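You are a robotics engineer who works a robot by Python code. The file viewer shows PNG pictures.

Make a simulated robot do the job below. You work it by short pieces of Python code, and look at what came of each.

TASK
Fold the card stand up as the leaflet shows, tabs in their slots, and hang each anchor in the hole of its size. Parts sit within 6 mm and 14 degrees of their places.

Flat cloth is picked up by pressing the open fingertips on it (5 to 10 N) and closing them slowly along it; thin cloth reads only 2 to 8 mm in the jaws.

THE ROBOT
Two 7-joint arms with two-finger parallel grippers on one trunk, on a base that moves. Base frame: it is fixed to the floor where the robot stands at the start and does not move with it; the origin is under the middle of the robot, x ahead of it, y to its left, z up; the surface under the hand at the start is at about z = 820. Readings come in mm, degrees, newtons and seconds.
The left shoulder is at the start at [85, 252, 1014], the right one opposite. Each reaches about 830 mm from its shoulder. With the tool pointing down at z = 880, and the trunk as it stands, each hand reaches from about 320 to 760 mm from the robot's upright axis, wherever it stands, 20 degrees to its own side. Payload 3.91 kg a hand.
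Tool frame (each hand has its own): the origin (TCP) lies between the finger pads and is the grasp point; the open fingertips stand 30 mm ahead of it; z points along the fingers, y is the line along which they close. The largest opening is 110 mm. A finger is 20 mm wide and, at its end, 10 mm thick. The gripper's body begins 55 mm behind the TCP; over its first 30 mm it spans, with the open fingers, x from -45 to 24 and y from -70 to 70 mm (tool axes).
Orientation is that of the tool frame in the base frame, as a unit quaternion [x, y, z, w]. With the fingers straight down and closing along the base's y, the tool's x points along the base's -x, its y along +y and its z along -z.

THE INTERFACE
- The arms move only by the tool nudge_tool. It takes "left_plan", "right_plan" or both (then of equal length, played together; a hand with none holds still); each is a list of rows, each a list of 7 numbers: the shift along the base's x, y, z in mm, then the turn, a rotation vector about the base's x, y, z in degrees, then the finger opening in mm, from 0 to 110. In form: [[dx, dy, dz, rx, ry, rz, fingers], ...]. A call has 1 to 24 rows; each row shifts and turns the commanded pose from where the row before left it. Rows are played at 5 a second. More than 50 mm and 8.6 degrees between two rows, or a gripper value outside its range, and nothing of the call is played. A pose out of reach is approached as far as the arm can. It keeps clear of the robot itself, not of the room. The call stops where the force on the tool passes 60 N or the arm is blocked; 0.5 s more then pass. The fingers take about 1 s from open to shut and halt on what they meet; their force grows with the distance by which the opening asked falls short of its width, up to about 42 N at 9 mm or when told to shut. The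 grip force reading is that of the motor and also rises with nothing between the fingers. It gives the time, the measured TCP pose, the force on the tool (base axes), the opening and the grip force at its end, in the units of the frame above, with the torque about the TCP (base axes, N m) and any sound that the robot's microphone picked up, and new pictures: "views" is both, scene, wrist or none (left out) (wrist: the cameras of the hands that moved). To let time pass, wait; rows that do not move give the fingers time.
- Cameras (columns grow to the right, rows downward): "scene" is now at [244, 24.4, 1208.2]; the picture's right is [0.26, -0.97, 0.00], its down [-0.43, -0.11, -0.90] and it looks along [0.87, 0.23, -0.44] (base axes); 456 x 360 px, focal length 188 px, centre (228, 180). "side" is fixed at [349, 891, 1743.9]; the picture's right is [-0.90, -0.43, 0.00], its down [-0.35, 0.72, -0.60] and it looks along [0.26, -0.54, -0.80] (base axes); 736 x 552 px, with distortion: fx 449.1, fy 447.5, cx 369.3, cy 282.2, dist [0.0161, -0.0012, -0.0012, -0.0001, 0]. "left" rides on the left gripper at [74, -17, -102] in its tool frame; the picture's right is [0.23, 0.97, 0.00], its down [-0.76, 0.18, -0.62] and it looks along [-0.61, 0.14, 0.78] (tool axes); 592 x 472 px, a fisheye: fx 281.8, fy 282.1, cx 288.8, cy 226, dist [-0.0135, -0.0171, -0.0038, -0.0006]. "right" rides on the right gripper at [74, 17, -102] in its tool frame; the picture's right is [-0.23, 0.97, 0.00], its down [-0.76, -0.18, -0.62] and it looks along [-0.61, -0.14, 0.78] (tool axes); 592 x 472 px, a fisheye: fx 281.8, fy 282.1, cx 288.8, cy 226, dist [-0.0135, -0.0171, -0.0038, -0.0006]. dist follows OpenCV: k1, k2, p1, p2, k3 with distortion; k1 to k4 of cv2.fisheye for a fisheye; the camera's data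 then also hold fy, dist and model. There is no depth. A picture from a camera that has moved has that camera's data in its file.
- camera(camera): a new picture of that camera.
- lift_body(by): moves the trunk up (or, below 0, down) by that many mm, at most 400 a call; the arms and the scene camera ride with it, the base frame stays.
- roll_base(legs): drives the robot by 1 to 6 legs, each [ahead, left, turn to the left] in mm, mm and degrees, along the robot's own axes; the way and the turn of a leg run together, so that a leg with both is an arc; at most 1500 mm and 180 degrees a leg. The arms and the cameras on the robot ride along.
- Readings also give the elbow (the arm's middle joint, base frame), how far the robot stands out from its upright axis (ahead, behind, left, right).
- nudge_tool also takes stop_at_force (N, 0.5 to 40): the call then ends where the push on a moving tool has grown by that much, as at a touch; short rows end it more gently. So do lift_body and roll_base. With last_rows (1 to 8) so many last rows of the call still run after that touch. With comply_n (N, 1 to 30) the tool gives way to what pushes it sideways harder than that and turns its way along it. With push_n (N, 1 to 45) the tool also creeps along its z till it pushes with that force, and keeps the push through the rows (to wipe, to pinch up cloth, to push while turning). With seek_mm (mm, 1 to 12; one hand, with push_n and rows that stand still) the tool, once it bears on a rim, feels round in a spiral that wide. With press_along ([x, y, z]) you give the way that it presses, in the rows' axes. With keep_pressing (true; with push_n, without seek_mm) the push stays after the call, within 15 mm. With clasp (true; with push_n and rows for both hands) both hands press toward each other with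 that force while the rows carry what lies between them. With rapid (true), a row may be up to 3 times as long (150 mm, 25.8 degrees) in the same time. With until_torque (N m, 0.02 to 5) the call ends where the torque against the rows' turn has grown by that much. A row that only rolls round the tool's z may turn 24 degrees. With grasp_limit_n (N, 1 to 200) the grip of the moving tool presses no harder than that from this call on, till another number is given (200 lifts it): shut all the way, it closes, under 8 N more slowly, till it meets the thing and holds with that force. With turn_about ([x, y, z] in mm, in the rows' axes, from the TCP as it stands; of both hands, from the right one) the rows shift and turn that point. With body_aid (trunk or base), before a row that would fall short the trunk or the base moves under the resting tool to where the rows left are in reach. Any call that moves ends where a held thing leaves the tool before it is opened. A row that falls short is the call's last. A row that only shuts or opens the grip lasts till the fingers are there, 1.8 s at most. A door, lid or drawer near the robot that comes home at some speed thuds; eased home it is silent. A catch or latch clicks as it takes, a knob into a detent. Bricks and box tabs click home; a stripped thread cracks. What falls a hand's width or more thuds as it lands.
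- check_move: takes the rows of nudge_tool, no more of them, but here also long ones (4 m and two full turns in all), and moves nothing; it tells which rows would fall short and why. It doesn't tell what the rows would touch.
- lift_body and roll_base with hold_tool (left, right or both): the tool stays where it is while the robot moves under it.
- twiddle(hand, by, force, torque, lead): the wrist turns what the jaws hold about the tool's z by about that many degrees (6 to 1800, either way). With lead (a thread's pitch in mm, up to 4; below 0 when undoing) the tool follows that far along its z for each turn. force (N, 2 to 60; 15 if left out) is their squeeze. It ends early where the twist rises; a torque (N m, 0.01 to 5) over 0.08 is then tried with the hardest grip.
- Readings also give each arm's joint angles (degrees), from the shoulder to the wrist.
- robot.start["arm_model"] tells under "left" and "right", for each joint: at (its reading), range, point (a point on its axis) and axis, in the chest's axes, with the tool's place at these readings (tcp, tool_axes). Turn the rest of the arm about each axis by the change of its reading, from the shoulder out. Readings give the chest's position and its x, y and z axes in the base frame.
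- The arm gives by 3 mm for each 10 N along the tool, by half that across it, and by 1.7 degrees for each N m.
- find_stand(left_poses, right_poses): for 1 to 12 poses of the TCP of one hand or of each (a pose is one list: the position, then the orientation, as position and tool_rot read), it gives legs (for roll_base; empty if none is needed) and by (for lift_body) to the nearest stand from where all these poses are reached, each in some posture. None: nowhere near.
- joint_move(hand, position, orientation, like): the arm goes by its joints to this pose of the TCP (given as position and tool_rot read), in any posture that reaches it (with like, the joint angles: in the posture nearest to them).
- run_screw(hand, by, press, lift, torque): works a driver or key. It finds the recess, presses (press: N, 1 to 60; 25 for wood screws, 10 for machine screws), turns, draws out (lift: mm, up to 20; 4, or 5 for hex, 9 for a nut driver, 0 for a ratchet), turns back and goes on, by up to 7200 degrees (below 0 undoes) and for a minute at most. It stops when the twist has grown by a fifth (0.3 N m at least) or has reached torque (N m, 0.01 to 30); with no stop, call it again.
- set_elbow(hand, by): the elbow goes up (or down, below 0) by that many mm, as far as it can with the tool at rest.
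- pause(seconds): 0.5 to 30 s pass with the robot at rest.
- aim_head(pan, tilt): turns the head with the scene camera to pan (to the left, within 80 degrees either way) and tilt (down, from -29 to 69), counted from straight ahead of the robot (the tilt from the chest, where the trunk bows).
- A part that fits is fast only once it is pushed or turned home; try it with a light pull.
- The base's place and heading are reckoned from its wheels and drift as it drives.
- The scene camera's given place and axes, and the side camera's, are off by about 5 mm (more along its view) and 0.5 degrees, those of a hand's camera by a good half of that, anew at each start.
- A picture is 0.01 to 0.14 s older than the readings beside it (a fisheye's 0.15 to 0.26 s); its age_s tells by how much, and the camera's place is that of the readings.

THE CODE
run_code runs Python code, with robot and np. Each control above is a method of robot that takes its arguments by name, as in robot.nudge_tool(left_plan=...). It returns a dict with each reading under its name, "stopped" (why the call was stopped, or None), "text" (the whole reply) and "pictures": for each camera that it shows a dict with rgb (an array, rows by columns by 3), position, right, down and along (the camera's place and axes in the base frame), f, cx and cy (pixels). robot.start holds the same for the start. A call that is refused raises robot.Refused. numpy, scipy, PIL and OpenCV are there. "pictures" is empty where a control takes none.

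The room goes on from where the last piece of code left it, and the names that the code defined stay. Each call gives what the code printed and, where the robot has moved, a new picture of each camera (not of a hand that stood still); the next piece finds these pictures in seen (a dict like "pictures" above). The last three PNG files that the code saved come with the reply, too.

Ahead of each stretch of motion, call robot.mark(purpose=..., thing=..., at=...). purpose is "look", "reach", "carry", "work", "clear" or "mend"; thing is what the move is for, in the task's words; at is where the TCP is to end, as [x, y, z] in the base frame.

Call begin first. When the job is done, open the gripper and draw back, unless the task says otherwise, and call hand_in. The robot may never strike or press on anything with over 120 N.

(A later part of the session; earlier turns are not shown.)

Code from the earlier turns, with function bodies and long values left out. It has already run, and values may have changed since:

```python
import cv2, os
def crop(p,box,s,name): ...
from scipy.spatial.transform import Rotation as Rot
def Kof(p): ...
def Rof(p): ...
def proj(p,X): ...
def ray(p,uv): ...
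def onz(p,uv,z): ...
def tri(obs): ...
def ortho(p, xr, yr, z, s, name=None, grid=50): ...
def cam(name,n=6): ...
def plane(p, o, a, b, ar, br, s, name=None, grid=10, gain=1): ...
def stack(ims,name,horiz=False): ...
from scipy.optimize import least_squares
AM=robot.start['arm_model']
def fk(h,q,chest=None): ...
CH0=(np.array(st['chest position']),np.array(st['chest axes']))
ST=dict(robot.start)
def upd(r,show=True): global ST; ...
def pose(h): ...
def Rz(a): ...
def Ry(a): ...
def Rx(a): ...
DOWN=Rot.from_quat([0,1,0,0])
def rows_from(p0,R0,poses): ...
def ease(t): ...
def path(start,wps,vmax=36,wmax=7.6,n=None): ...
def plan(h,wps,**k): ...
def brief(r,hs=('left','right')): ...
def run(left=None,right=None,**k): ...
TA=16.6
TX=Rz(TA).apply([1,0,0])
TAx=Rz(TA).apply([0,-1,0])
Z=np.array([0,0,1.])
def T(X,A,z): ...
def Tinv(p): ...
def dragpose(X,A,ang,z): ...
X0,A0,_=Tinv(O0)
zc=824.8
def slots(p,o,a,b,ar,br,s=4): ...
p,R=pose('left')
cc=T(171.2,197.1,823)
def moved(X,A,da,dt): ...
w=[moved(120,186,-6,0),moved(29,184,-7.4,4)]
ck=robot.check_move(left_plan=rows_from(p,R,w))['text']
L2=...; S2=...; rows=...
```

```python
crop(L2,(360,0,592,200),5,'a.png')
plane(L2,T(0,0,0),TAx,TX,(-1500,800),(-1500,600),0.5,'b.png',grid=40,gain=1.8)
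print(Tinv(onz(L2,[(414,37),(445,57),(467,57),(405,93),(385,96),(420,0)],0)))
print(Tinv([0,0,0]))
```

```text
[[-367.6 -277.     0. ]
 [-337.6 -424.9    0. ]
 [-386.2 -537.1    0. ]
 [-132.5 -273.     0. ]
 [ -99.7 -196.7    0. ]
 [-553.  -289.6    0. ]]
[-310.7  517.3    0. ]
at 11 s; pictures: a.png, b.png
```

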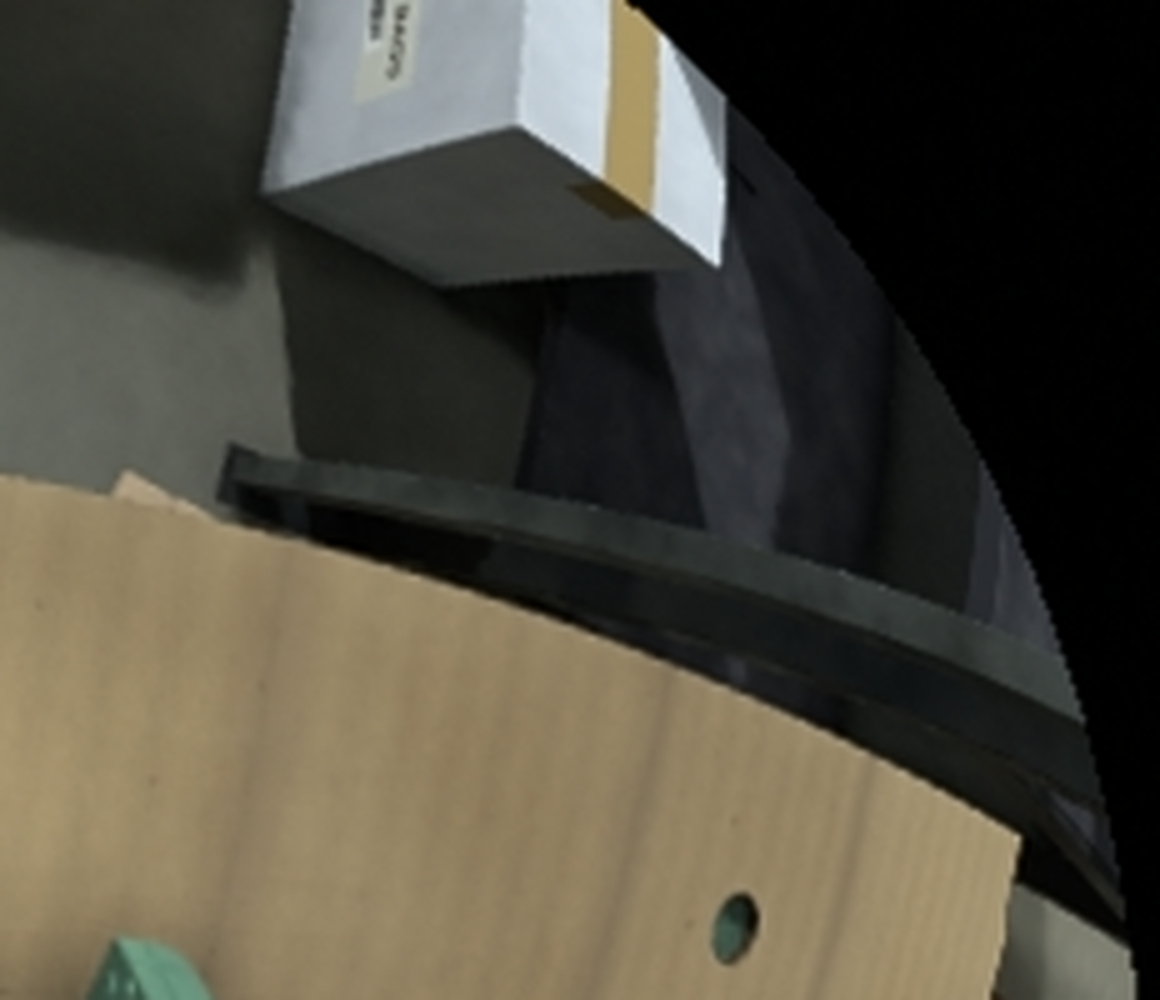

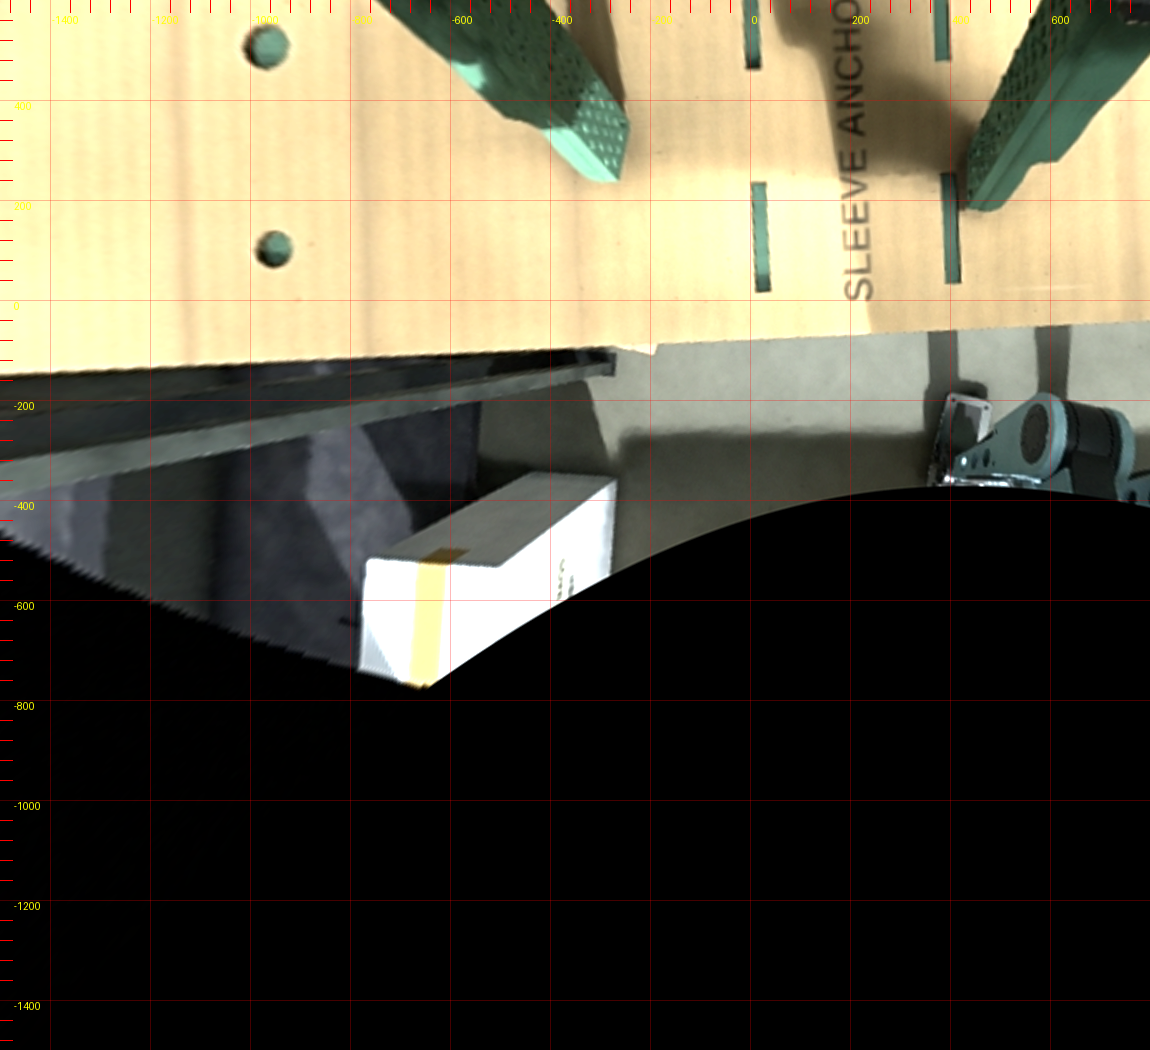

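```python
p,R=pose('left');Rv=Rz(TA)*DOWN
robot.mark(purpose='reach',thing='card stand',at=T(135,188,851).tolist())
run(left=plan('left',[(p+[3,1,10],R,105),(T(125,188,864),Rv,110),(T(135,188,855),Rv,110)],vmax=22,wmax=4))
run(left=[[0,0,-1.5,0,0,0,110]]*5,stop_at_force=2.5)
print(Tinv(pose('left')[0]))
```

```text
t 12.7 stopped: None
left [331.4, 443.6, 851.8] [-0.14, 0.99, 0.002, -0.006] F [0.2, 0.3, -0.3] M [0.05, -0.03, 0.01] w 108.9 0.1 q [129.1, 99.2, -87.6, 132.1, 94.2, -95.8, 49.3] elbow [60.5, 588.2, 1013.0]
  >> left joints allow a turn about the tool's z of: [220.0, -120.0]
t 13.9 stopped: stopped in row 4 (left hand): the force on the tool changed by as much as was asked; the commanded pose now lies on the row's line, as far along as the tool got
left [332.8, 442.9, 850.3] [-0.14, 0.99, 0.001, -0.005] F [1.8, -0.5, 1.1] M [0.0, 0.0, -0.03] w 108.9 0.4 q [128.8, 99.1, -87.7, 132.2, 93.9, -95.4, 49.4] elbow [60.5, 588.2, 1013.0]
  >> left joints allow a turn about the tool's z of: [220.0, -120.0]
  >> stopped in row 4 (left hand): the force on the tool changed by as much as was asked; the commanded pose now lies on the row's line, as far along as the tool got
[134.7 187.9 850.3]
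at 14 s; pictures: scene, left, side
```

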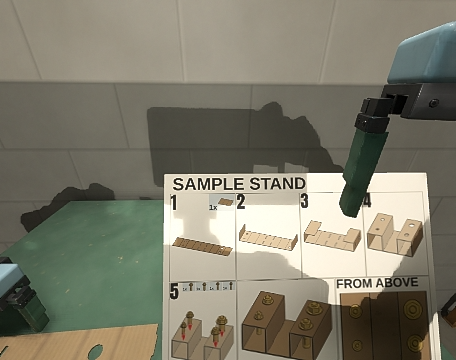

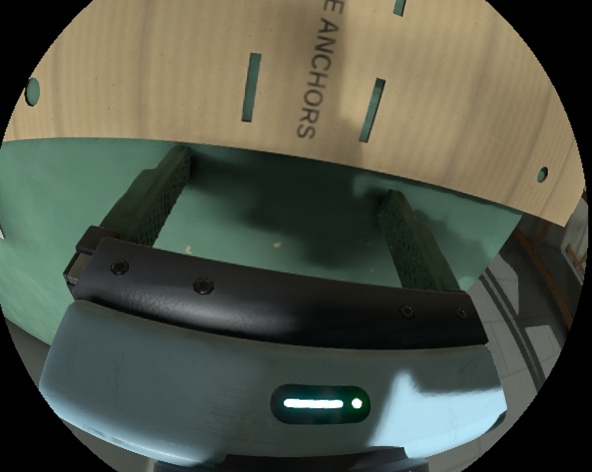

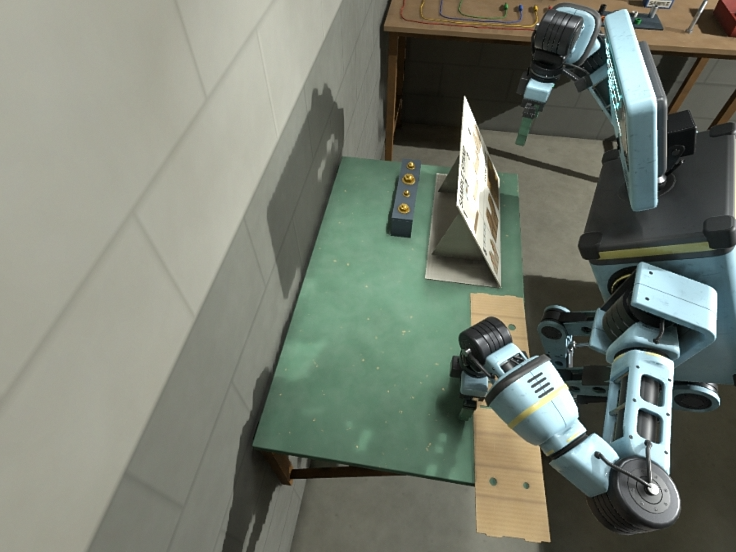

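```python
robot.mark(purpose='carry',thing='card stand',at=T(100,188,851).tolist())
run(left=plan('left',[(T(100,188,850.9),Rz(TA-0.3)*DOWN,110)],vmax=7))
L2=cam('left',3);S2=cam('side',4)
stack([plane(q,T(0,0,823),TAx,TX,(-110,540),(-70,170),2.2) for q in (L2,S2)],'a.png')
print(Tinv(pose('left')[0]))
```

```text
t 15.6 stopped: None
left [299.4, 433.3, 851.2] [-0.143, 0.99, 0.0, 0.003] F [0.5, -0.8, 0.4] M [-0.03, -0.01, 0.01] w 108.9 0.1 q [128.2, 104.9, -86.4, 139.2, 94.4, -94.7, 50.9] elbow [28.7, 580.8, 1013.2]
  >> left joints allow a turn about the tool's z of: [220.0, -120.0]
[100.  187.6 851.2]
at 16 s; pictures: scene, left, side, a.png
```

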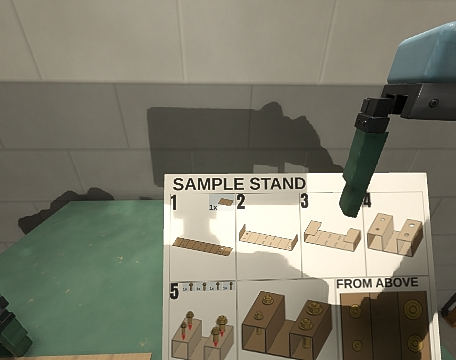

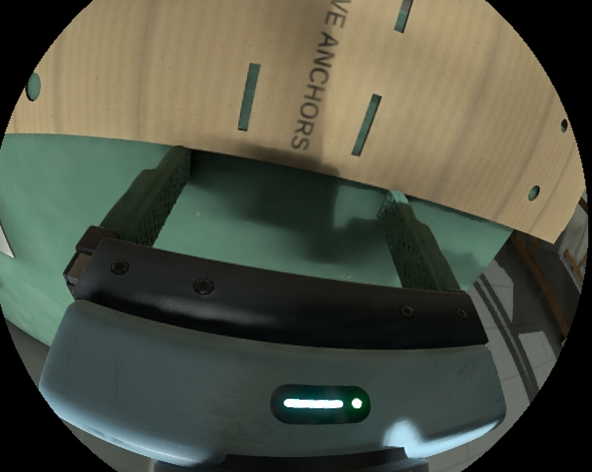

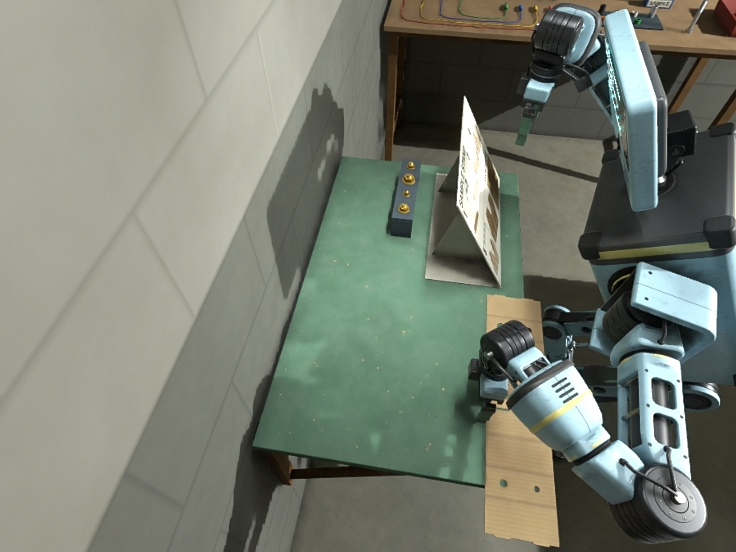

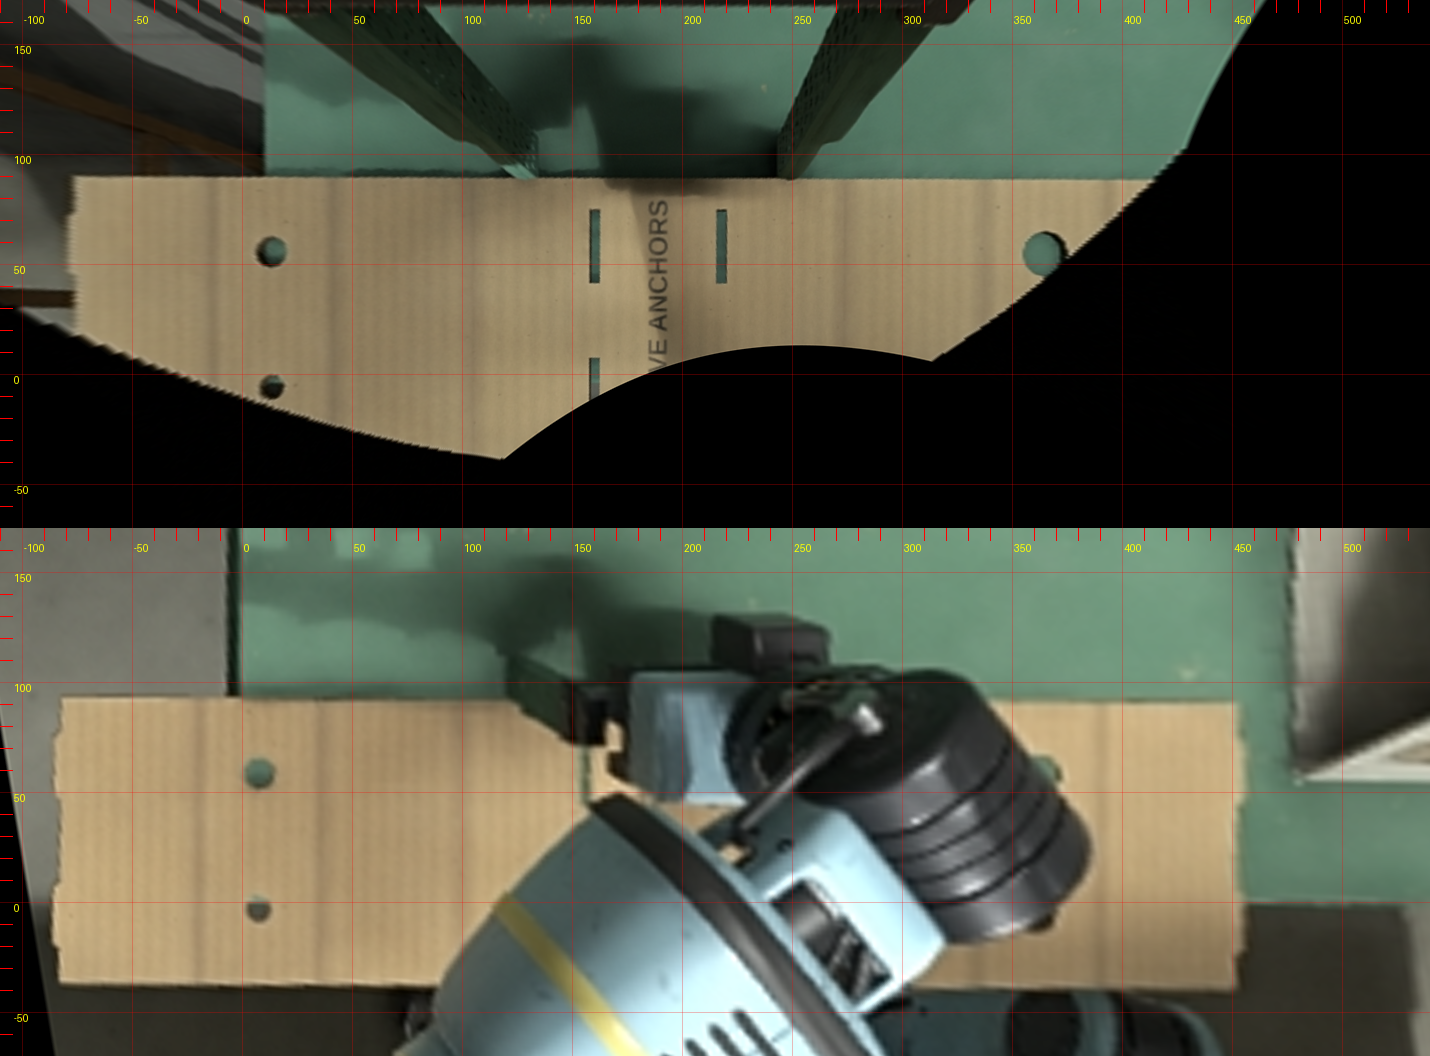

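```python
C1,LW,LT,LE=85.7,64.0,56.4,62.7
def chain(t1,t2,t3,g=32):
    a=np.radians(np.cumsum([t1,t2,t3]));e=np.c_[np.cos(a),np.sin(a)]
    k1=np.array([C1,0]);k2=k1+LW*e[0];k3=k2+LT*e[1]
    return k1,k2,k3,k3+g*e[2],e[2]
def foldpose(s,t1,t2,t3,O,A,V,g=32,v=-66):
    k1,k2,k3,gp,e=chain(t1,t2,t3,g)
    p=O+s*gp[0]*A+gp[1]*Z+v*V
    x=-(s*e[0]*A+e[1]*Z)
    return p,Rot.from_matrix(np.c_[x,np.cross(V,x),V])
def ik(h,p,R,q0,chest,wc=0.02,extra=None):
    rg=np.array(AM[h]['range']);mid=rg.mean(1);hw=(rg[:,1]-rg[:,0])/2
    def f(q):
        t,Rt,pts=fk(h,q,chest)
        r=np.r_[t-p,(Rot.from_matrix(Rt)*R.inv()).as_rotvec()*300,wc*100*((q-mid)/hw)**5,0.01*(q-q0)]
        return r if extra is None else np.r_[r,extra(pts)]
    s=least_squares(f,np.clip(q0,rg[:,0]+.1,rg[:,1]-.1),bounds=(rg[:,0],rg[:,1]))
    return s.x,np.linalg.norm(s.fun[:6]),fk(h,s.x,chest)[2]
seq=[(0,0,0),(0,0,45),(0,0,90),(0,45,90),(0,90,90),(45,90,90),(90,90,90)]
for D,dz,lat in [(640,0,0),(700,0,0),(760,0,0),(700,-100,0)]:
    print('D',D,dz)
    ch=(CH0[0]+[0,0,dz],CH0[1])
    for h,s in (('left',-1),):
        q=np.array([40,30,0,90,0,0,120.]);best=None
        for q7 in (-130,130):
            qq,e,_=ik(h,*foldpose(s,0,0,0,np.array([D,lat,821.5]),np.array([0,-1.,0]),np.array([1.,0,0])),np.r_[q[:6],q7],ch);print('  alt',qq,e)
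            if best is None or q7*s>0:best=qq
        q=best
        for t in seq:
            q,e,pts=ik(h,*foldpose(s,*t,np.array([D,lat,821.5]),np.array([0,-1.,0]),np.array([1.,0,0])),q,ch)
            print(h,t,q,round(e,1),pts[3])
```

```text
D 640 0
  alt [ 108.1   54.2 -108.9  123.5  -32.6  -76.9 -158.9] 0.018172026707438286
  alt [ 35.1   9.8  -9.  123.5 -15.9 -34.7 113.1] 0.004609084205761686
left (0, 0, 0) [ 115.7   52.3 -117.9  123.5  -31.2  -79.7 -154.4] 0.0 [303.9 499.8 964.2]
left (0, 0, 45) [ 140.8   31.7 -147.   123.   -15.2  -92.8 -172. ] 33.7 [ 372.3  413.5 1069.6]
left (0, 0, 90) [ 170.   -19.8 -147.   140.3   47.3  -99.3 -172. ] 166.3 [ 319.9  124.4 1214.2]
left (0, 45, 90) [ 162.1  -23.  -147.   144.    58.7 -115.  -172. ] 291.0 [ 338.9  107.6 1175.5]
left (0, 90, 90) [ 154.3  -23.  -147.   144.    75.5 -115.  -172. ] 489.4 [ 358.5  107.6 1139.4]
left (45, 90, 90) [  80.4  -23.  -147.   144.   164.  -115.  -172. ] 599.5 [280.4 107.6 785.9]
left (90, 90, 90) [  55.2   -6.9 -147.   144.   164.  -115.  -172. ] 662.3 [174.5 196.5 697.6]
D 700 0
  alt [ 111.3   49.5 -108.3  112.   -29.1  -69.9 -155.9] 0.014305649634307888
  alt [ 44.7   9.2  -9.6 112.  -14.9 -32.6 113.3] 0.002395687532383316
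left (0, 0, 0) [ 118.1   47.6 -117.1  112.   -27.5  -72.3 -151. ] 0.0 [325.4 480.3 971.6]
left (0, 0, 45) [ 141.6   31.1 -147.   112.7  -15.6  -81.7 -172. ] 14.9 [ 373.   410.5 1074.3]
left (0, 0, 90) [ 138.1   38.4 -147.    86.4  -59.1  -47.9 -172. ] 191.0 [ 354.2  446.6 1051.4]
left (0, 45, 90) [ 155.1   10.5 -147.   115.  -164.    84.5  -80.2] 48.6 [ 383.   297.2 1158.2]
left (0, 90, 90) [ 152.7    4.1 -147.   111.6 -164.    86.1 -122.5] 27.3 [ 391.3  259.9 1147. ]
left (45, 90, 90) [ 152.    -1.4 -147.   108.1 -164.    85.8 -165.8] 3.1 [ 392.   228.  1143.1]
left (90, 90, 90) [ 168.2  -23.  -147.   121.9 -141.3   86.4 -172. ] 154.0 [ 320.6  107.6 1201.4]
D 760 0
  alt [ 112.8   43.9 -107.1   99.   -27.1  -62.1 -153.1] 0.012865686192432158
  alt [ 54.1   8.1 -10.1  99.  -14.5 -28.8 113.7] 0.0023070429459132857
left (0, 0, 0) [ 118.8   42.2 -115.7   99.   -25.4  -64.3 -148. ] 0.0 [346.5 456.  973.1]
left (0, 0, 45) [ 141.1   27.9 -146.2  101.1  -13.3  -72.1 -172. ] 0.0 [ 381.6  393.6 1074.5]
left (0, 0, 90) [ 134.9   29.4 -147.    73.9  -51.9  -46.1 -172. ] 162.5 [ 382.5  401.8 1040.8]
left (0, 45, 90) [ 152.2    9.9 -147.   101.5 -164.    73.7  -83.2] 50.4 [ 390.2  293.9 1143.2]
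left (0, 90, 90) [ 149.8    3.9 -147.    98.2 -164.    75.5 -125.8] 31.5 [ 397.5  258.8 1131.5]
left (45, 90, 90) [ 148.9   -1.4 -147.    94.9 -164.    75.6 -169.3] 9.7 [ 398.6  228.2 1126.2]
left (90, 90, 90) [ 167.   -23.  -147.   115.7 -140.9   83.1 -172. ] 194.5 [ 324.4  107.6 1196.5]
D 700 -100
  alt [ 131.    51.7 -114.8  120.3  -14.3  -70.2 -159.6] 0.016989338116931308
  alt [ 55.5  13.4 -11.8 120.3  -8.3 -50.6 112. ] 0.003616172237297214
left (0, 0, 0) [ 135.9   50.1 -120.8  120.3  -13.7  -71.  -155.8] 0.0 [316.6 491.4 943.4]
left (0, 0, 45) [ 156.9   31.  -147.   118.8   -5.4  -77.2 -172. ] 33.9 [ 347.2  410.  1048.5]
left (0, 0, 90) [ 170.   -11.  -147.   134.6   40.6 -101.6 -172. ] 197.9 [ 331.2  173.2 1125.5]
left (0, 45, 90) [ 170.   -23.  -147.   144.    55.8 -114.5 -172. ] 329.1 [ 314.5  107.6 1108.8]
left (0, 90, 90) [ 165.8  -23.  -147.   144.    67.6 -115.  -172. ] 520.9 [ 328.1  107.6 1091.6]
left (45, 90, 90) [  84.1  -23.  -147.   144.   164.  -115.  -172. ] 651.9 [294.8 107.6 699.1]
left (90, 90, 90) [  56.5   -7.3 -147.   144.   164.  -115.  -172. ] 708.5 [181.5 194.1 600.1]
at 16 s; pictures: none, as the robot has not moved
```

```python
for D,dz,lat in [(640,0,60),(690,0,60)]:
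    print('D',D,dz)
    ch=(CH0[0]+[0,0,dz],CH0[1])
    for h,s in (('left',-1),('right',1)):
        q=np.array([45,10,-10,110,-15,-33,113.])
        for t in seq:
            q,e,pts=ik(h,*foldpose(s,*t,np.array([D,lat,821.5]),np.array([0,-1.,0]),np.array([1.,0,0])),q,ch)
            print(h,t,q,round(e,1),pts[3])
        for tl in (0,25):
          q,e,pts=ik(h,np.array([D+15,lat-s*57,915]),Ry(-tl)*DOWN,np.array([136,69,-100,87,102,-97,52.]),ch);print('  down',tl,q,round(e,1),pts[3])
```

```text
D 640 0
left (0, 0, 0) [ 33.6  15.6  -1.1 123.   -2.9 -31.6 108. ] 0.0 [106.7 341.4 693.1]
left (0, 0, 45) [ 37.4  28.5 -10.8 125.7 -15.5 -38.9  86.1] 0.0 [126.8 406.7 721. ]
left (0, 0, 90) [ 45.1  39.1 -24.7 127.  -24.8 -47.9  59.3] 0.0 [158.  452.9 757.3]
left (0, 45, 90) [ 59.5  43.  -40.2 129.6 -25.1 -61.2  20.8] 0.0 [212.  465.6 790.7]
left (0, 90, 90) [ 69.3  39.5 -54.3 127.5 -29.5 -69.6 -19.4] 0.0 [252.4 445.6 799.4]
left (45, 90, 90) [ 76.1  32.7 -62.1 125.  -30.9 -76.8 -64.3] 0.0 [288.6 410.3 801.9]
left (90, 90, 90) [  77.8   27.5  -69.4  119.   -35.9  -79.1 -104.6] 0.0 [302.  381.2 795.7]
  down 0 [138.2  13.3 -99.1  56.  104.  -92.3  42. ] 0.0 [ 407.6  300.5 1085.6]
  down 25 [134.1  25.1 -91.   84.7  76.3 -81.1  60.8] 0.0 [ 394.8  366.7 1063.7]
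right (0, 0, 0) [ 36.6   3.9 -16.5 122.  -27.9 -36.9 117.3] 0.0 [ 122.5 -265.6  682.9]
right (0, 0, 45) [ 45.   17.  -28.4 124.  -33.7 -49.8  90.1] 0.0 [ 166.6 -335.1  701.6]
right (0, 0, 90) [ 54.7  24.1 -41.2 123.6 -36.5 -60.4  56.8] 0.0 [ 211.1 -369.1  728.6]
right (0, 45, 90) [ 66.   22.9 -51.4 123.4 -35.  -71.5  14.2] 0.0 [ 263.3 -359.3  753.7]
right (0, 90, 90) [ 70.9  17.4 -59.  118.  -38.5 -76.2 -27.3] 0.0 [ 287.8 -326.2  760.1]
right (45, 90, 90) [ 74.5  10.1 -63.  112.3 -40.3 -79.7 -71.8] 0.0 [ 306.4 -283.2  766.7]
right (90, 90, 90) [  76.9    6.2  -69.9  104.   -43.   -81.2 -109.4] 0.0 [ 315.2 -259.2  772.8]
  down 0 [136.1  -8.2 -97.   32.7 103.1 -94.6  40.8] 0.0 [ 404.4 -174.4 1073.4]
  down 25 [134.8   6.6 -92.3  70.7  77.  -81.4  65.3] 0.0 [ 413.9 -259.9 1070.5]
D 690 0
left (0, 0, 0) [ 42.   15.3  -3.2 113.5  -2.6 -30.3 107.8] 0.0 [153.6 338.9 699.1]
left (0, 0, 45) [ 46.2  27.8 -14.1 116.1 -14.5 -37.   86.4] 0.0 [171.1 401.2 728. ]
left (0, 0, 90) [ 54.   37.7 -28.6 117.3 -23.1 -45.2  60.4] 0.0 [198.1 444.6 765.6]
left (0, 45, 90) [ 67.9  41.7 -44.5 119.7 -23.1 -57.4  23.6] 0.0 [245.3 458.4 806. ]
left (0, 90, 90) [ 78.2  39.  -59.2 117.8 -26.5 -65.9 -14.3] 0.0 [283.9 442.  824.5]
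left (45, 90, 90) [ 86.8  33.5 -69.3 115.5 -26.3 -73.6 -56.1] 0.0 [321.7 412.8 841.8]
left (90, 90, 90) [ 89.6  28.  -77.5 109.7 -29.7 -76.9 -95.3] 0.0 [339.1 382.8 841.5]
  down 0 [134.4  -3.4 -97.2  18.5 100.3 -96.5  21.9] 0.2 [ 411.2  203.3 1065. ]
  down 25 [133.   19.  -90.7  69.   77.1 -78.6  51.3] 0.0 [ 405.9  332.8 1059.6]
right (0, 0, 0) [ 44.4   3.3 -15.6 112.6 -26.4 -35.2 118. ] 0.0 [ 167.3 -262.6  691. ]
right (0, 0, 45) [ 52.4  16.4 -28.7 114.5 -31.6 -47.1  91.9] 0.0 [ 206.3 -331.2  713.8]
right (0, 0, 90) [ 62.1  23.8 -42.6 114.2 -33.7 -57.3  60.2] 0.0 [ 246.9 -366.8  746.3]
right (0, 45, 90) [ 74.4  24.  -54.6 113.9 -31.1 -68.5  20.4] 0.0 [ 297.2 -364.5  782.9]
right (0, 90, 90) [ 81.2  19.4 -64.3 108.7 -32.7 -74.3 -18.7] 0.0 [ 326.6 -336.4  800.4]
right (45, 90, 90) [ 86.2  12.7 -69.6 103.2 -32.5 -78.7 -61.5] 0.0 [ 349.  -297.1  815.4]
right (90, 90, 90) [ 88.2   7.6 -76.3  95.  -34.4 -80.  -99.6] 0.0 [ 356.1 -266.2  820.4]
  down 0 [133.4 -16.9 -90.7  10.9  94.4 -94.4  27.9] 28.6 [ 391.1 -126.1 1059.7]
  down 25 [133.4  -0.  -91.7  52.1  77.8 -78.6  53.6] 0.0 [ 413.9 -221.  1062.5]
at 16 s; pictures: none, as the robot has not moved
```

```python
robot.mark(purpose='clear',thing='card stand',at=T(150,300,980).tolist())
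run(left=plan('left',[(T(110,190,880),Rz(TA)*DOWN,110),(T(150,300,980),Rz(5)*Ry(-20)*DOWN,40)]))
robot.mark(purpose='look',thing='floor beside the table',at=T(150,300,980).tolist())
r=upd(robot.aim_head(pan=80,tilt=30),False)
C1p=cam('scene',4);crop(C1p,(0,0,456,360),3,'a.png');print({k:v for k,v in C1p.items() if k!='rgb'},ST['stands out'])
plane(C1p,T(0,0,0),TAx,TX,(-1500,800),(-1500,600),0.5,'b.png',grid=40,gain=1.5)
```

```text
t 17.4 stopped: None
left [377.7, 339.6, 979.3] [-0.047, 0.984, 0.005, 0.171] F [-0.2, -0.3, 0.4] M [-0.02, 0.0, 0.01] w 39.5 0.1 q [139.9, 80.8, -71.7, 138.6, 99.1, -100.8, 63.3] elbow [160.0, 575.6, 1042.3]
  >> left joints allow a turn about the tool's z of: [230.0, -100.0]
{'position': array([ 168.7,   92.1, 1202. ]), 'right': array([ 1. , -0.2,  0. ]), 'down': array([-0.1, -0.5, -0.9]), 'along': array([ 0.2,  0.9, -0.5]), 'f': 188.2, 'cx': 228.0, 'cy': 180.0, 'age_s': 0.034} [464.0, 319.0, 645.0, 446.0]
at 19 s; pictures: scene, left, side, a.png, b.png
```

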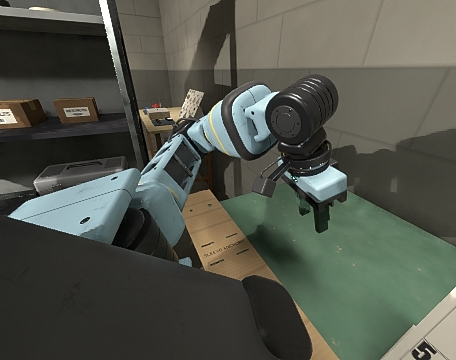

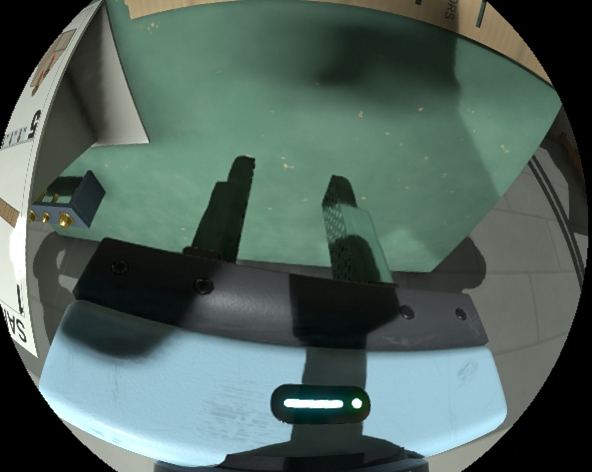

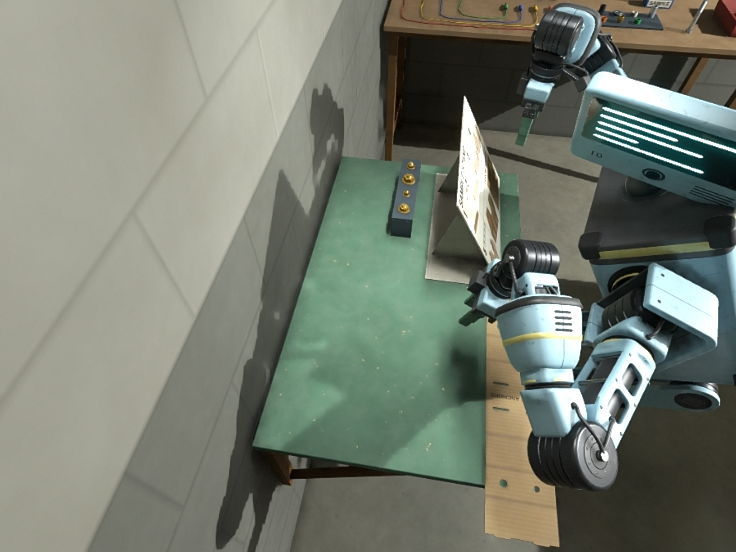

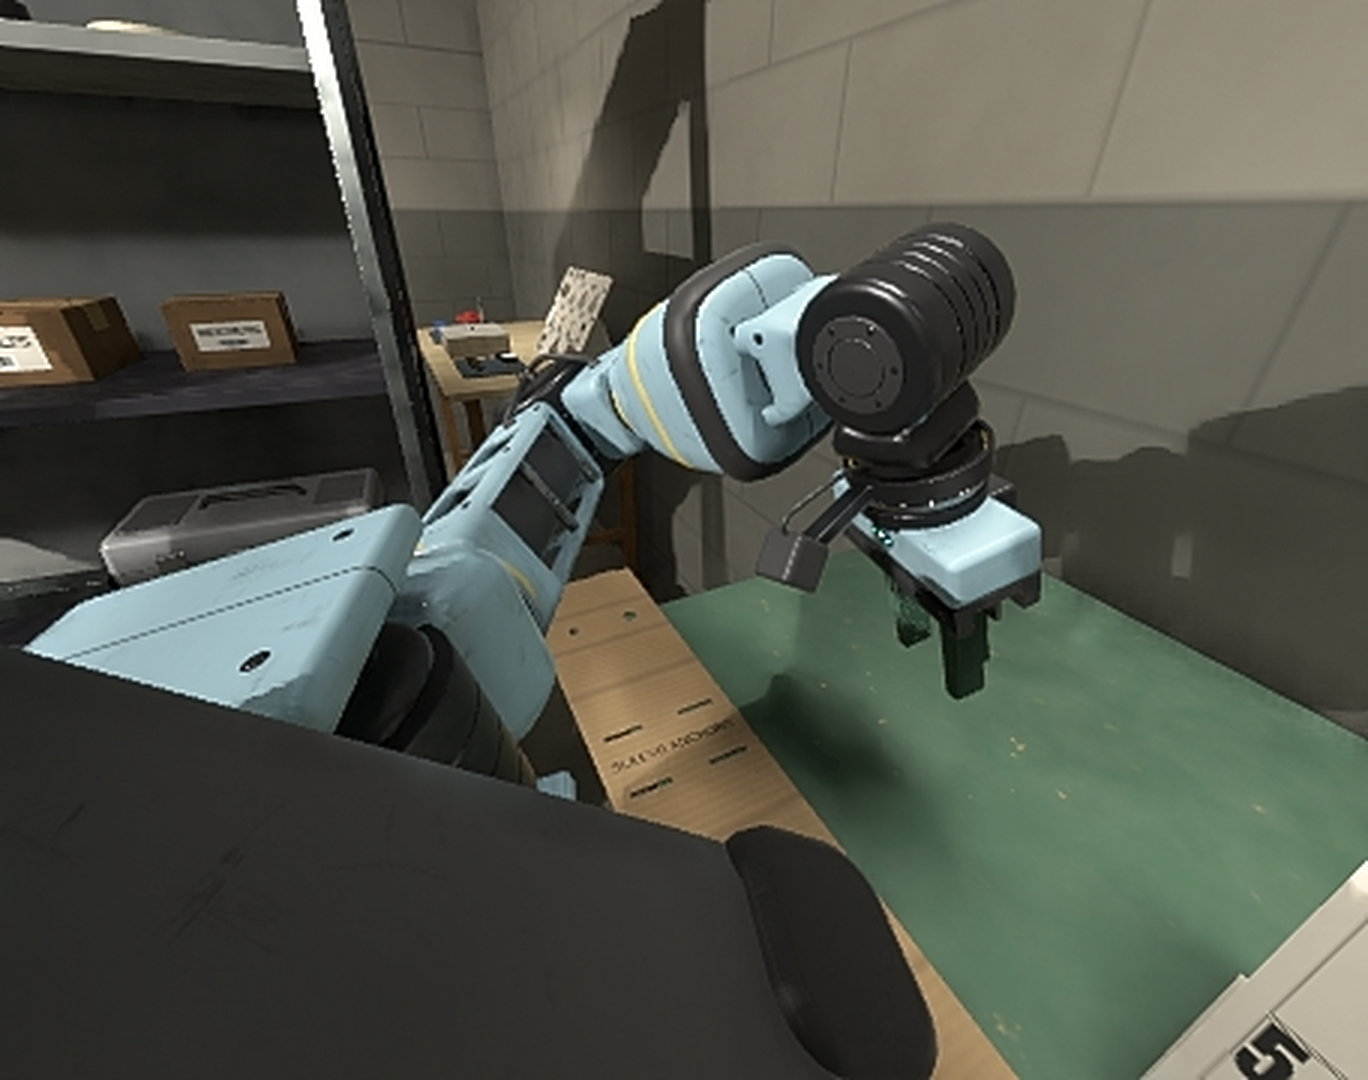

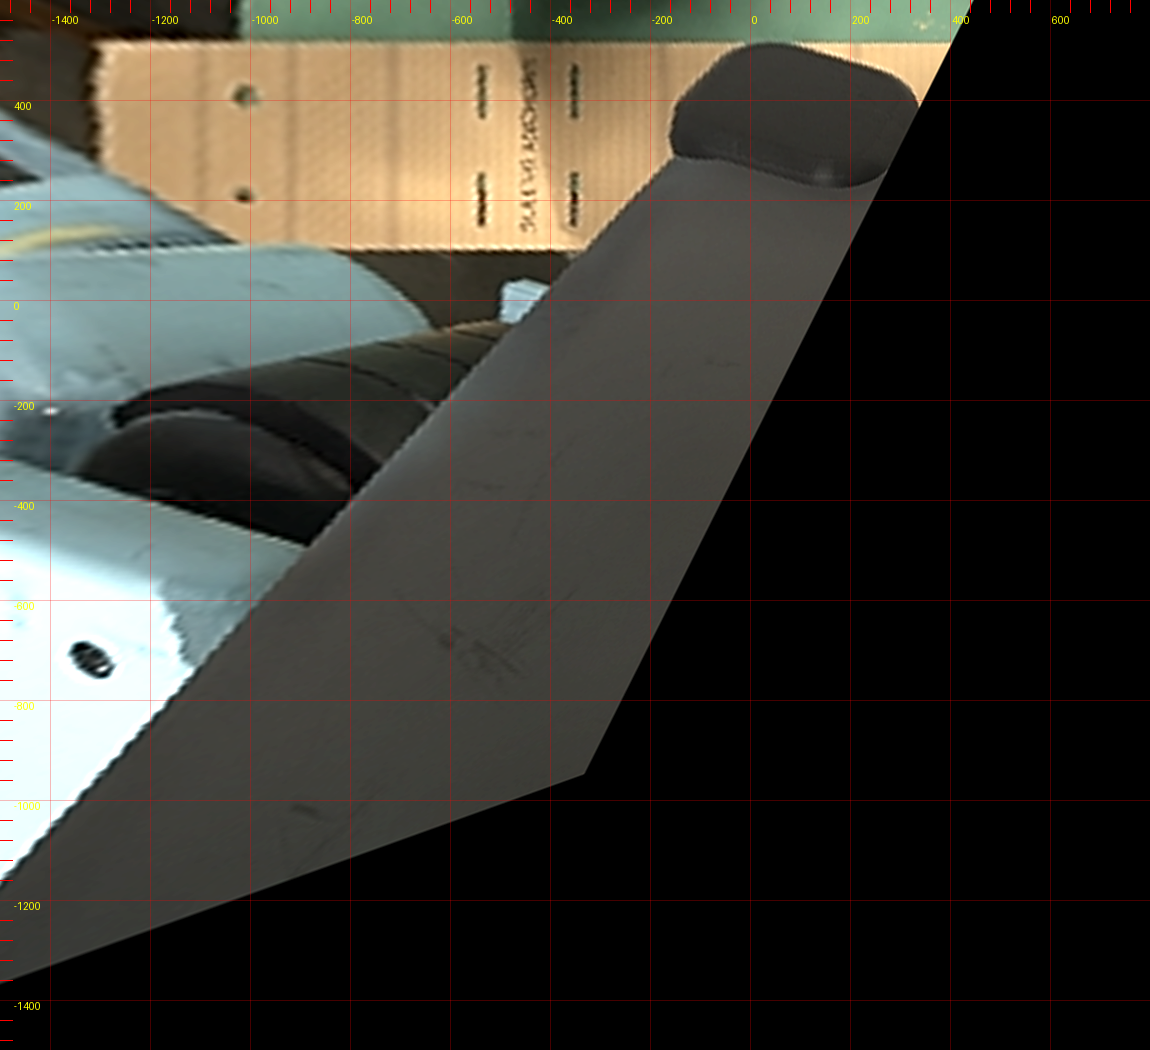

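```python
for uv in [(100,5),(115,85),(136,165),(0,9),(0,134)]:
    d=ray(C1p,uv)[0];o=C1p['position'];t=(-272-Tinv(o)[1])/(d@TAx);print(uv,Tinv(o+t*d))
def chest_at(X,A,hd,dz=0):
    Q=Rz(hd);return (T(X,A,0)+Q.apply(CH0[0]-[1.1,-0.4,0])+[0,0,dz],Q.apply(CH0[1]))
OC=T(24,188,821.5)
for X,A,hd in [(-600,370,16.6),(-610,370,28)]:
    print(X,A,hd);ch=chest_at(X,A,hd)
    for h,s in (('left',-1),('right',1)):
        q=np.array([45,10,-10,110,-15,-33,113.])
        qq,e,pts=ik(h,*foldpose(s,0,0,0,OC,TAx,TX,v=-116),q,ch);print(' pre',qq,round(e,1),Tinv(pts[3]))
        for t in seq[::2]:
            q,e,pts=ik(h,*foldpose(s,*t,OC,TAx,TX),q,ch)
            print(h,t,q,round(e,1),Tinv(pts[3]))
        for tl in (0,25):
          q,e,pts=ik(h,T(35,188+s*57,915),Rz(TA)*Ry(-tl)*DOWN,np.array([136,69,-100,87,102,-97,52.]),ch);print('  down',tl,q,round(e,1),Tinv(pts[3]))
```

```text
(100, 5) [-127.6 -272.  1355. ]
(115, 85) [-142.8 -272.  1164.9]
(136, 165) [-144.4 -272.   888.2]
(0, 9) [-335.4 -272.  1326.7]
(0, 134) [-457.9 -272.  1050.6]
-600 370 16.6
 pre [ 15.8  32.4  16.6 125.6  16.9 -20.2 109.6] 0.0 [-580.2  -68.6  743.9]
left (0, 0, 0) [ 26.4  33.3  10.6 117.9  16.1 -21.4 109.3] 0.0 [-528.5  -70.6  738.2]
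left (0, 0, 90) [ 28.8  53.9  -4.8 124.1 -18.8 -31.8  69.6] 0.0 [-508.  -150.6  814.4]
left (0, 90, 90) [ 53.8  59.5 -36.5 131.4 -24.8 -54.1 -10.5] 0.0 [-434.3 -160.9  848. ]
left (90, 90, 90) [ 73.   50.1 -64.2 129.2 -32.4 -69.8 -96.5] 0.0 [-361.9 -120.9  837.9]
  down 0 [139.5  31.7 -99.5  69.9 102.2 -92.6  37.5] 0.0 [-226.   -32.5 1084.7]
  down 25 [132.8  43.5 -88.7  95.   76.6 -80.7  52.4] 0.0 [-257.1  -90.5 1050.9]
 pre [ 33.9  -1.2 -38.7 122.6 -57.1 -48.1 133.8] 0.0 [-499.4  595.   681.8]
right (0, 0, 0) [ 41.3  -2.1 -35.5 115.  -52.8 -46.8 134.5] 0.0 [-455.5  591.4  687.3]
right (0, 0, 90) [ 61.5   8.7 -55.4 114.4 -47.8 -70.6  58.5] 0.0 [-352.9  647.   724.4]
right (0, 90, 90) [ 77.1  -0.2 -69.2 102.9 -44.3 -84.  -23.8] 0.0 [-285.7  591.6  774.7]
right (90, 90, 90) [ 87.7 -11.9 -82.4  83.  -38.4 -89.2 -98.9] 0.0 [-259.8  523.4  824.2]
  down 0 [134.4 -23.  -90.   22.1  96.4 -93.7  45.5] 28.9 [-225.9  463.2 1062.7]
  down 25 [134.6 -14.7 -91.7  49.1  77.2 -82.1  64.9] 0.0 [-206.5  507.4 1066.1]
-610 370 28
 pre [ 36.4  31.9  -4.7 117.   14.8 -22.8 108.4] 0.0 [-576.4  -72.1  731.4]
left (0, 0, 0) [ 45.9  30.   -9.9 107.9  14.6 -22.1 107.6] 0.0 [-527.5  -69.9  734.6]
left (0, 0, 90) [ 57.6  46.4 -32.2 113.6 -15.2 -31.3  64.1] 0.0 [-509.5 -142.8  801.6]
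left (0, 90, 90) [ 80.6  47.5 -62.3 119.8 -22.8 -52.1  -9.2] 0.0 [-442.5 -154.1  853.5]
left (90, 90, 90) [ 95.5  37.  -86.  117.2 -27.9 -68.4 -88.2] 0.0 [-369.9 -116.5  876.4]
  down 0 [136.8   5.8 -99.2  41.1 103.7 -93.7  23.4] 0.0 [-257.5   36.3 1078.3]
  down 25 [132.3  22.8 -88.8  77.   78.4 -77.2  44.3] 0.0 [-288.6  -56.2 1055.5]
 pre [ 26.9   0.4 -27.7 130.1 -58.2 -47.5 133.1] 0.0 [-501.2  592.1  681.2]
right (0, 0, 0) [ 34.3   0.1 -23.6 123.2 -52.5 -46.3 131.8] 0.0 [-457.6  583.5  681.4]
right (0, 0, 90) [ 50.7  13.1 -41.4 123.  -50.7 -69.2  53.2] 0.0 [-358.9  632.6  704.3]
right (0, 90, 90) [ 65.2   5.6 -54.3 112.2 -51.6 -81.2 -32.7] 0.0 [-297.3  571.5  735.2]
right (90, 90, 90) [  75.8   -2.6  -66.6   93.5  -50.5  -87.3 -109.7] 0.0 [-265.8  513.1  771.8]
  down 0 [136.1  -7.2 -97.3  33.2 103.3 -94.5  51.6] 0.0 [-177.9  466.3 1073.8]
  down 25 [136.1   4.8 -94.6  67.9  77.5 -84.1  75.3] 0.0 [-157.2  532.5 1076.8]
at 19 s; pictures: none, as the robot has not moved
```

```python
def leg_to(p,hd):
    x,y,h=ST['robot x, y, heading'];d=Rz(-h).apply([p[0]-x,p[1]-y,0])[:2];th=np.radians(hd-h)
    V=np.eye(2) if abs(th)<1e-4 else np.array([[np.sin(th),-(1-np.cos(th))],[1-np.cos(th),np.sin(th)]])/th
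    return [*map(float,np.linalg.solve(V,d)),float(hd-h)]
lg=leg_to(T(-595,440,0),32);print(lg)
robot.mark(purpose='reach',thing='card stand',at=foldpose(-1,0,0,0,OC,TAx,TX)[0].tolist())
r=upd(robot.roll_base(legs=[lg]))
r=upd(robot.aim_head(pan=8,tilt=42),False)
```

```text
[-289.7589783435856, 75.97660316659504, 32.0]
clock: 21.2
left_position: [-163.5, 479.1, 979.0]
left_tool_rot: [-0.317, 0.933, 0.052, 0.165]
left_contact_force: [-0.1, -0.1, 0.0]
left_moment: [0.01, -0.05, -0.06]
left_grip_width: 39.5
left_grasp_force: 0.1
left_joint angles: [139.9, 80.9, -71.6, 138.6, 99.1, -100.6, 63.3]
left_elbow: [-474.7, 567.8, 1044.6]
right_position: [108.8, 120.6, 1135.9]
right_tool_rot: [-0.277, 0.961, -0.001, 0.003]
right_contact_force: [-0.3, -0.3, -0.1]
right_moment: [-0.01, -0.03, 0.01]
right_grip_width: 110.1
right_grasp_force: 0.0
right_joint angles: [155.6, 26.3, -73.0, 95.0, 123.1, -115.2, 80.6]
right_elbow: [193.2, -137.1, 1178.3]
trunk travel left (down, up): [-273.0, 241.0]
robot x, y, heading: [-300.4, -11.3, 32.5]
stands out: [462.0, 320.0, 645.0, 445.0]
chest position: [-244.9, 27.4, 1025.4]
chest axes: [[0.6941, 0.4375, -0.5717], [-0.5336, 0.8457, -0.0007], [0.4831, 0.3055, 0.8205]]
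head pan, tilt: [80.0, 30.0]
at 23 s; pictures: scene, right, left, side
```

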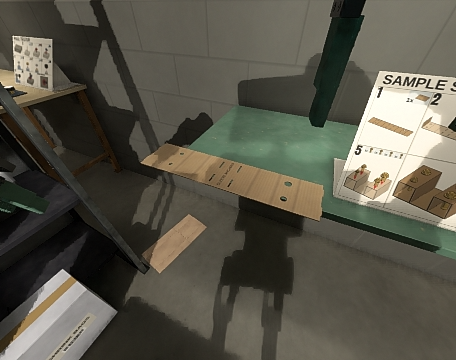

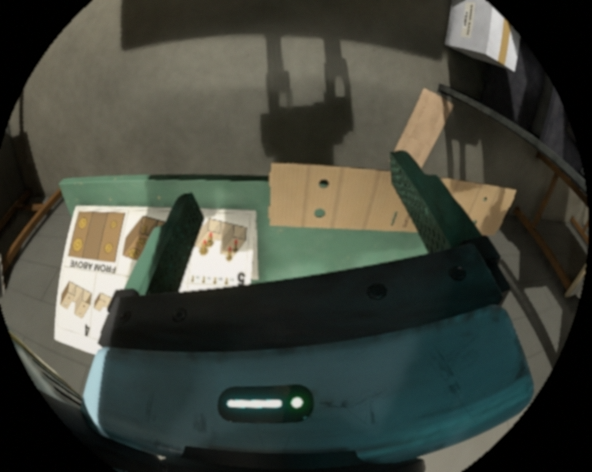

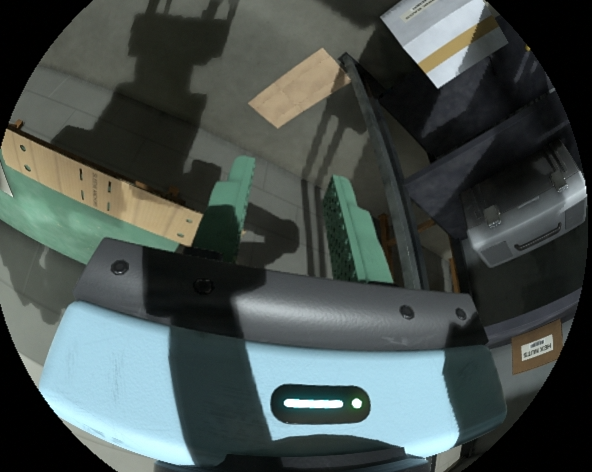

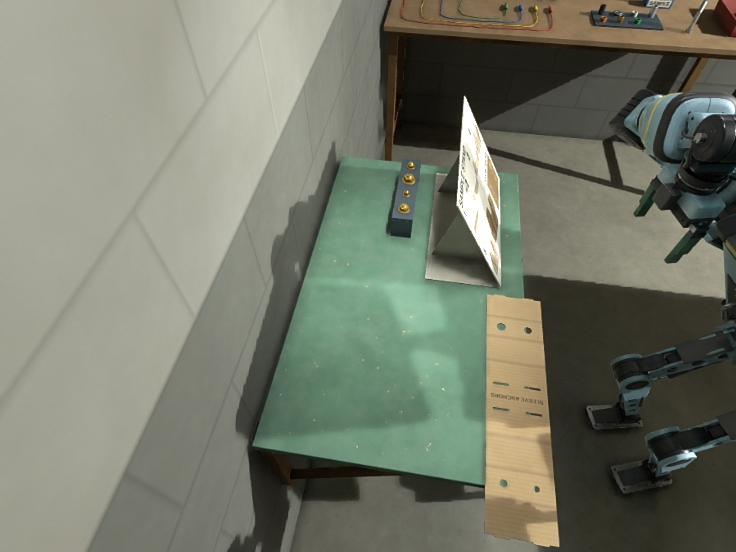

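```python
R3=cam('right',4);L3=cam('left',4);S3=cam('side',6)
stack([plane(q,T(0,0,823),TAx,TX,(-110,540),(-70,130),2.2) for q in (R3,L3,S3)],'a.png')
def chest(): return (np.array(ST['chest position']),np.array(ST['chest axes']))
for h,s in (('left',-1),('right',1)):
    w=[(*foldpose(s,0,0,0,OC,TAx,TX,v=-130),30),(*foldpose(s,0,0,0,OC,TAx,TX),30)]+[(*foldpose(s,*t,OC,TAx,TX),30) for t in seq[1:]]
    print(h,robot.check_move(**{h+'_plan':rows_from(*pose(h),w)})['text'])
    q,e,pts=ik(h,*w[0][:2],np.array([45,10,-10,110,-15,-33,113.]),chest());print(q,e,Tinv(pts[3]),Tinv(pose(h)[0]))
```

```text
left every row is in reach
[ 39.8  43.2  -9.2 110.2  23.  -14.  111.2] 0.002645991290022249 [-600.7  -56.4  772.8] [-328.9   11.   978.6]
right right hand would fall short: row 1, 2, 3 (row 1: joint 4 at its end (1 is at the shoulder); short by 154.0 mm and 63.0 degrees; another posture of the arm reaches the last pose; with body_aid the robot looks for a place from which the rows are in reach)
[ 29.6   0.1 -38.2 126.9 -70.9 -58.4 140.9] 0.007774412931429684 [-465.4  643.1  681.9] [-169.1  432.6 1134.6]
at 23 s; pictures: scene, side, a.png
```

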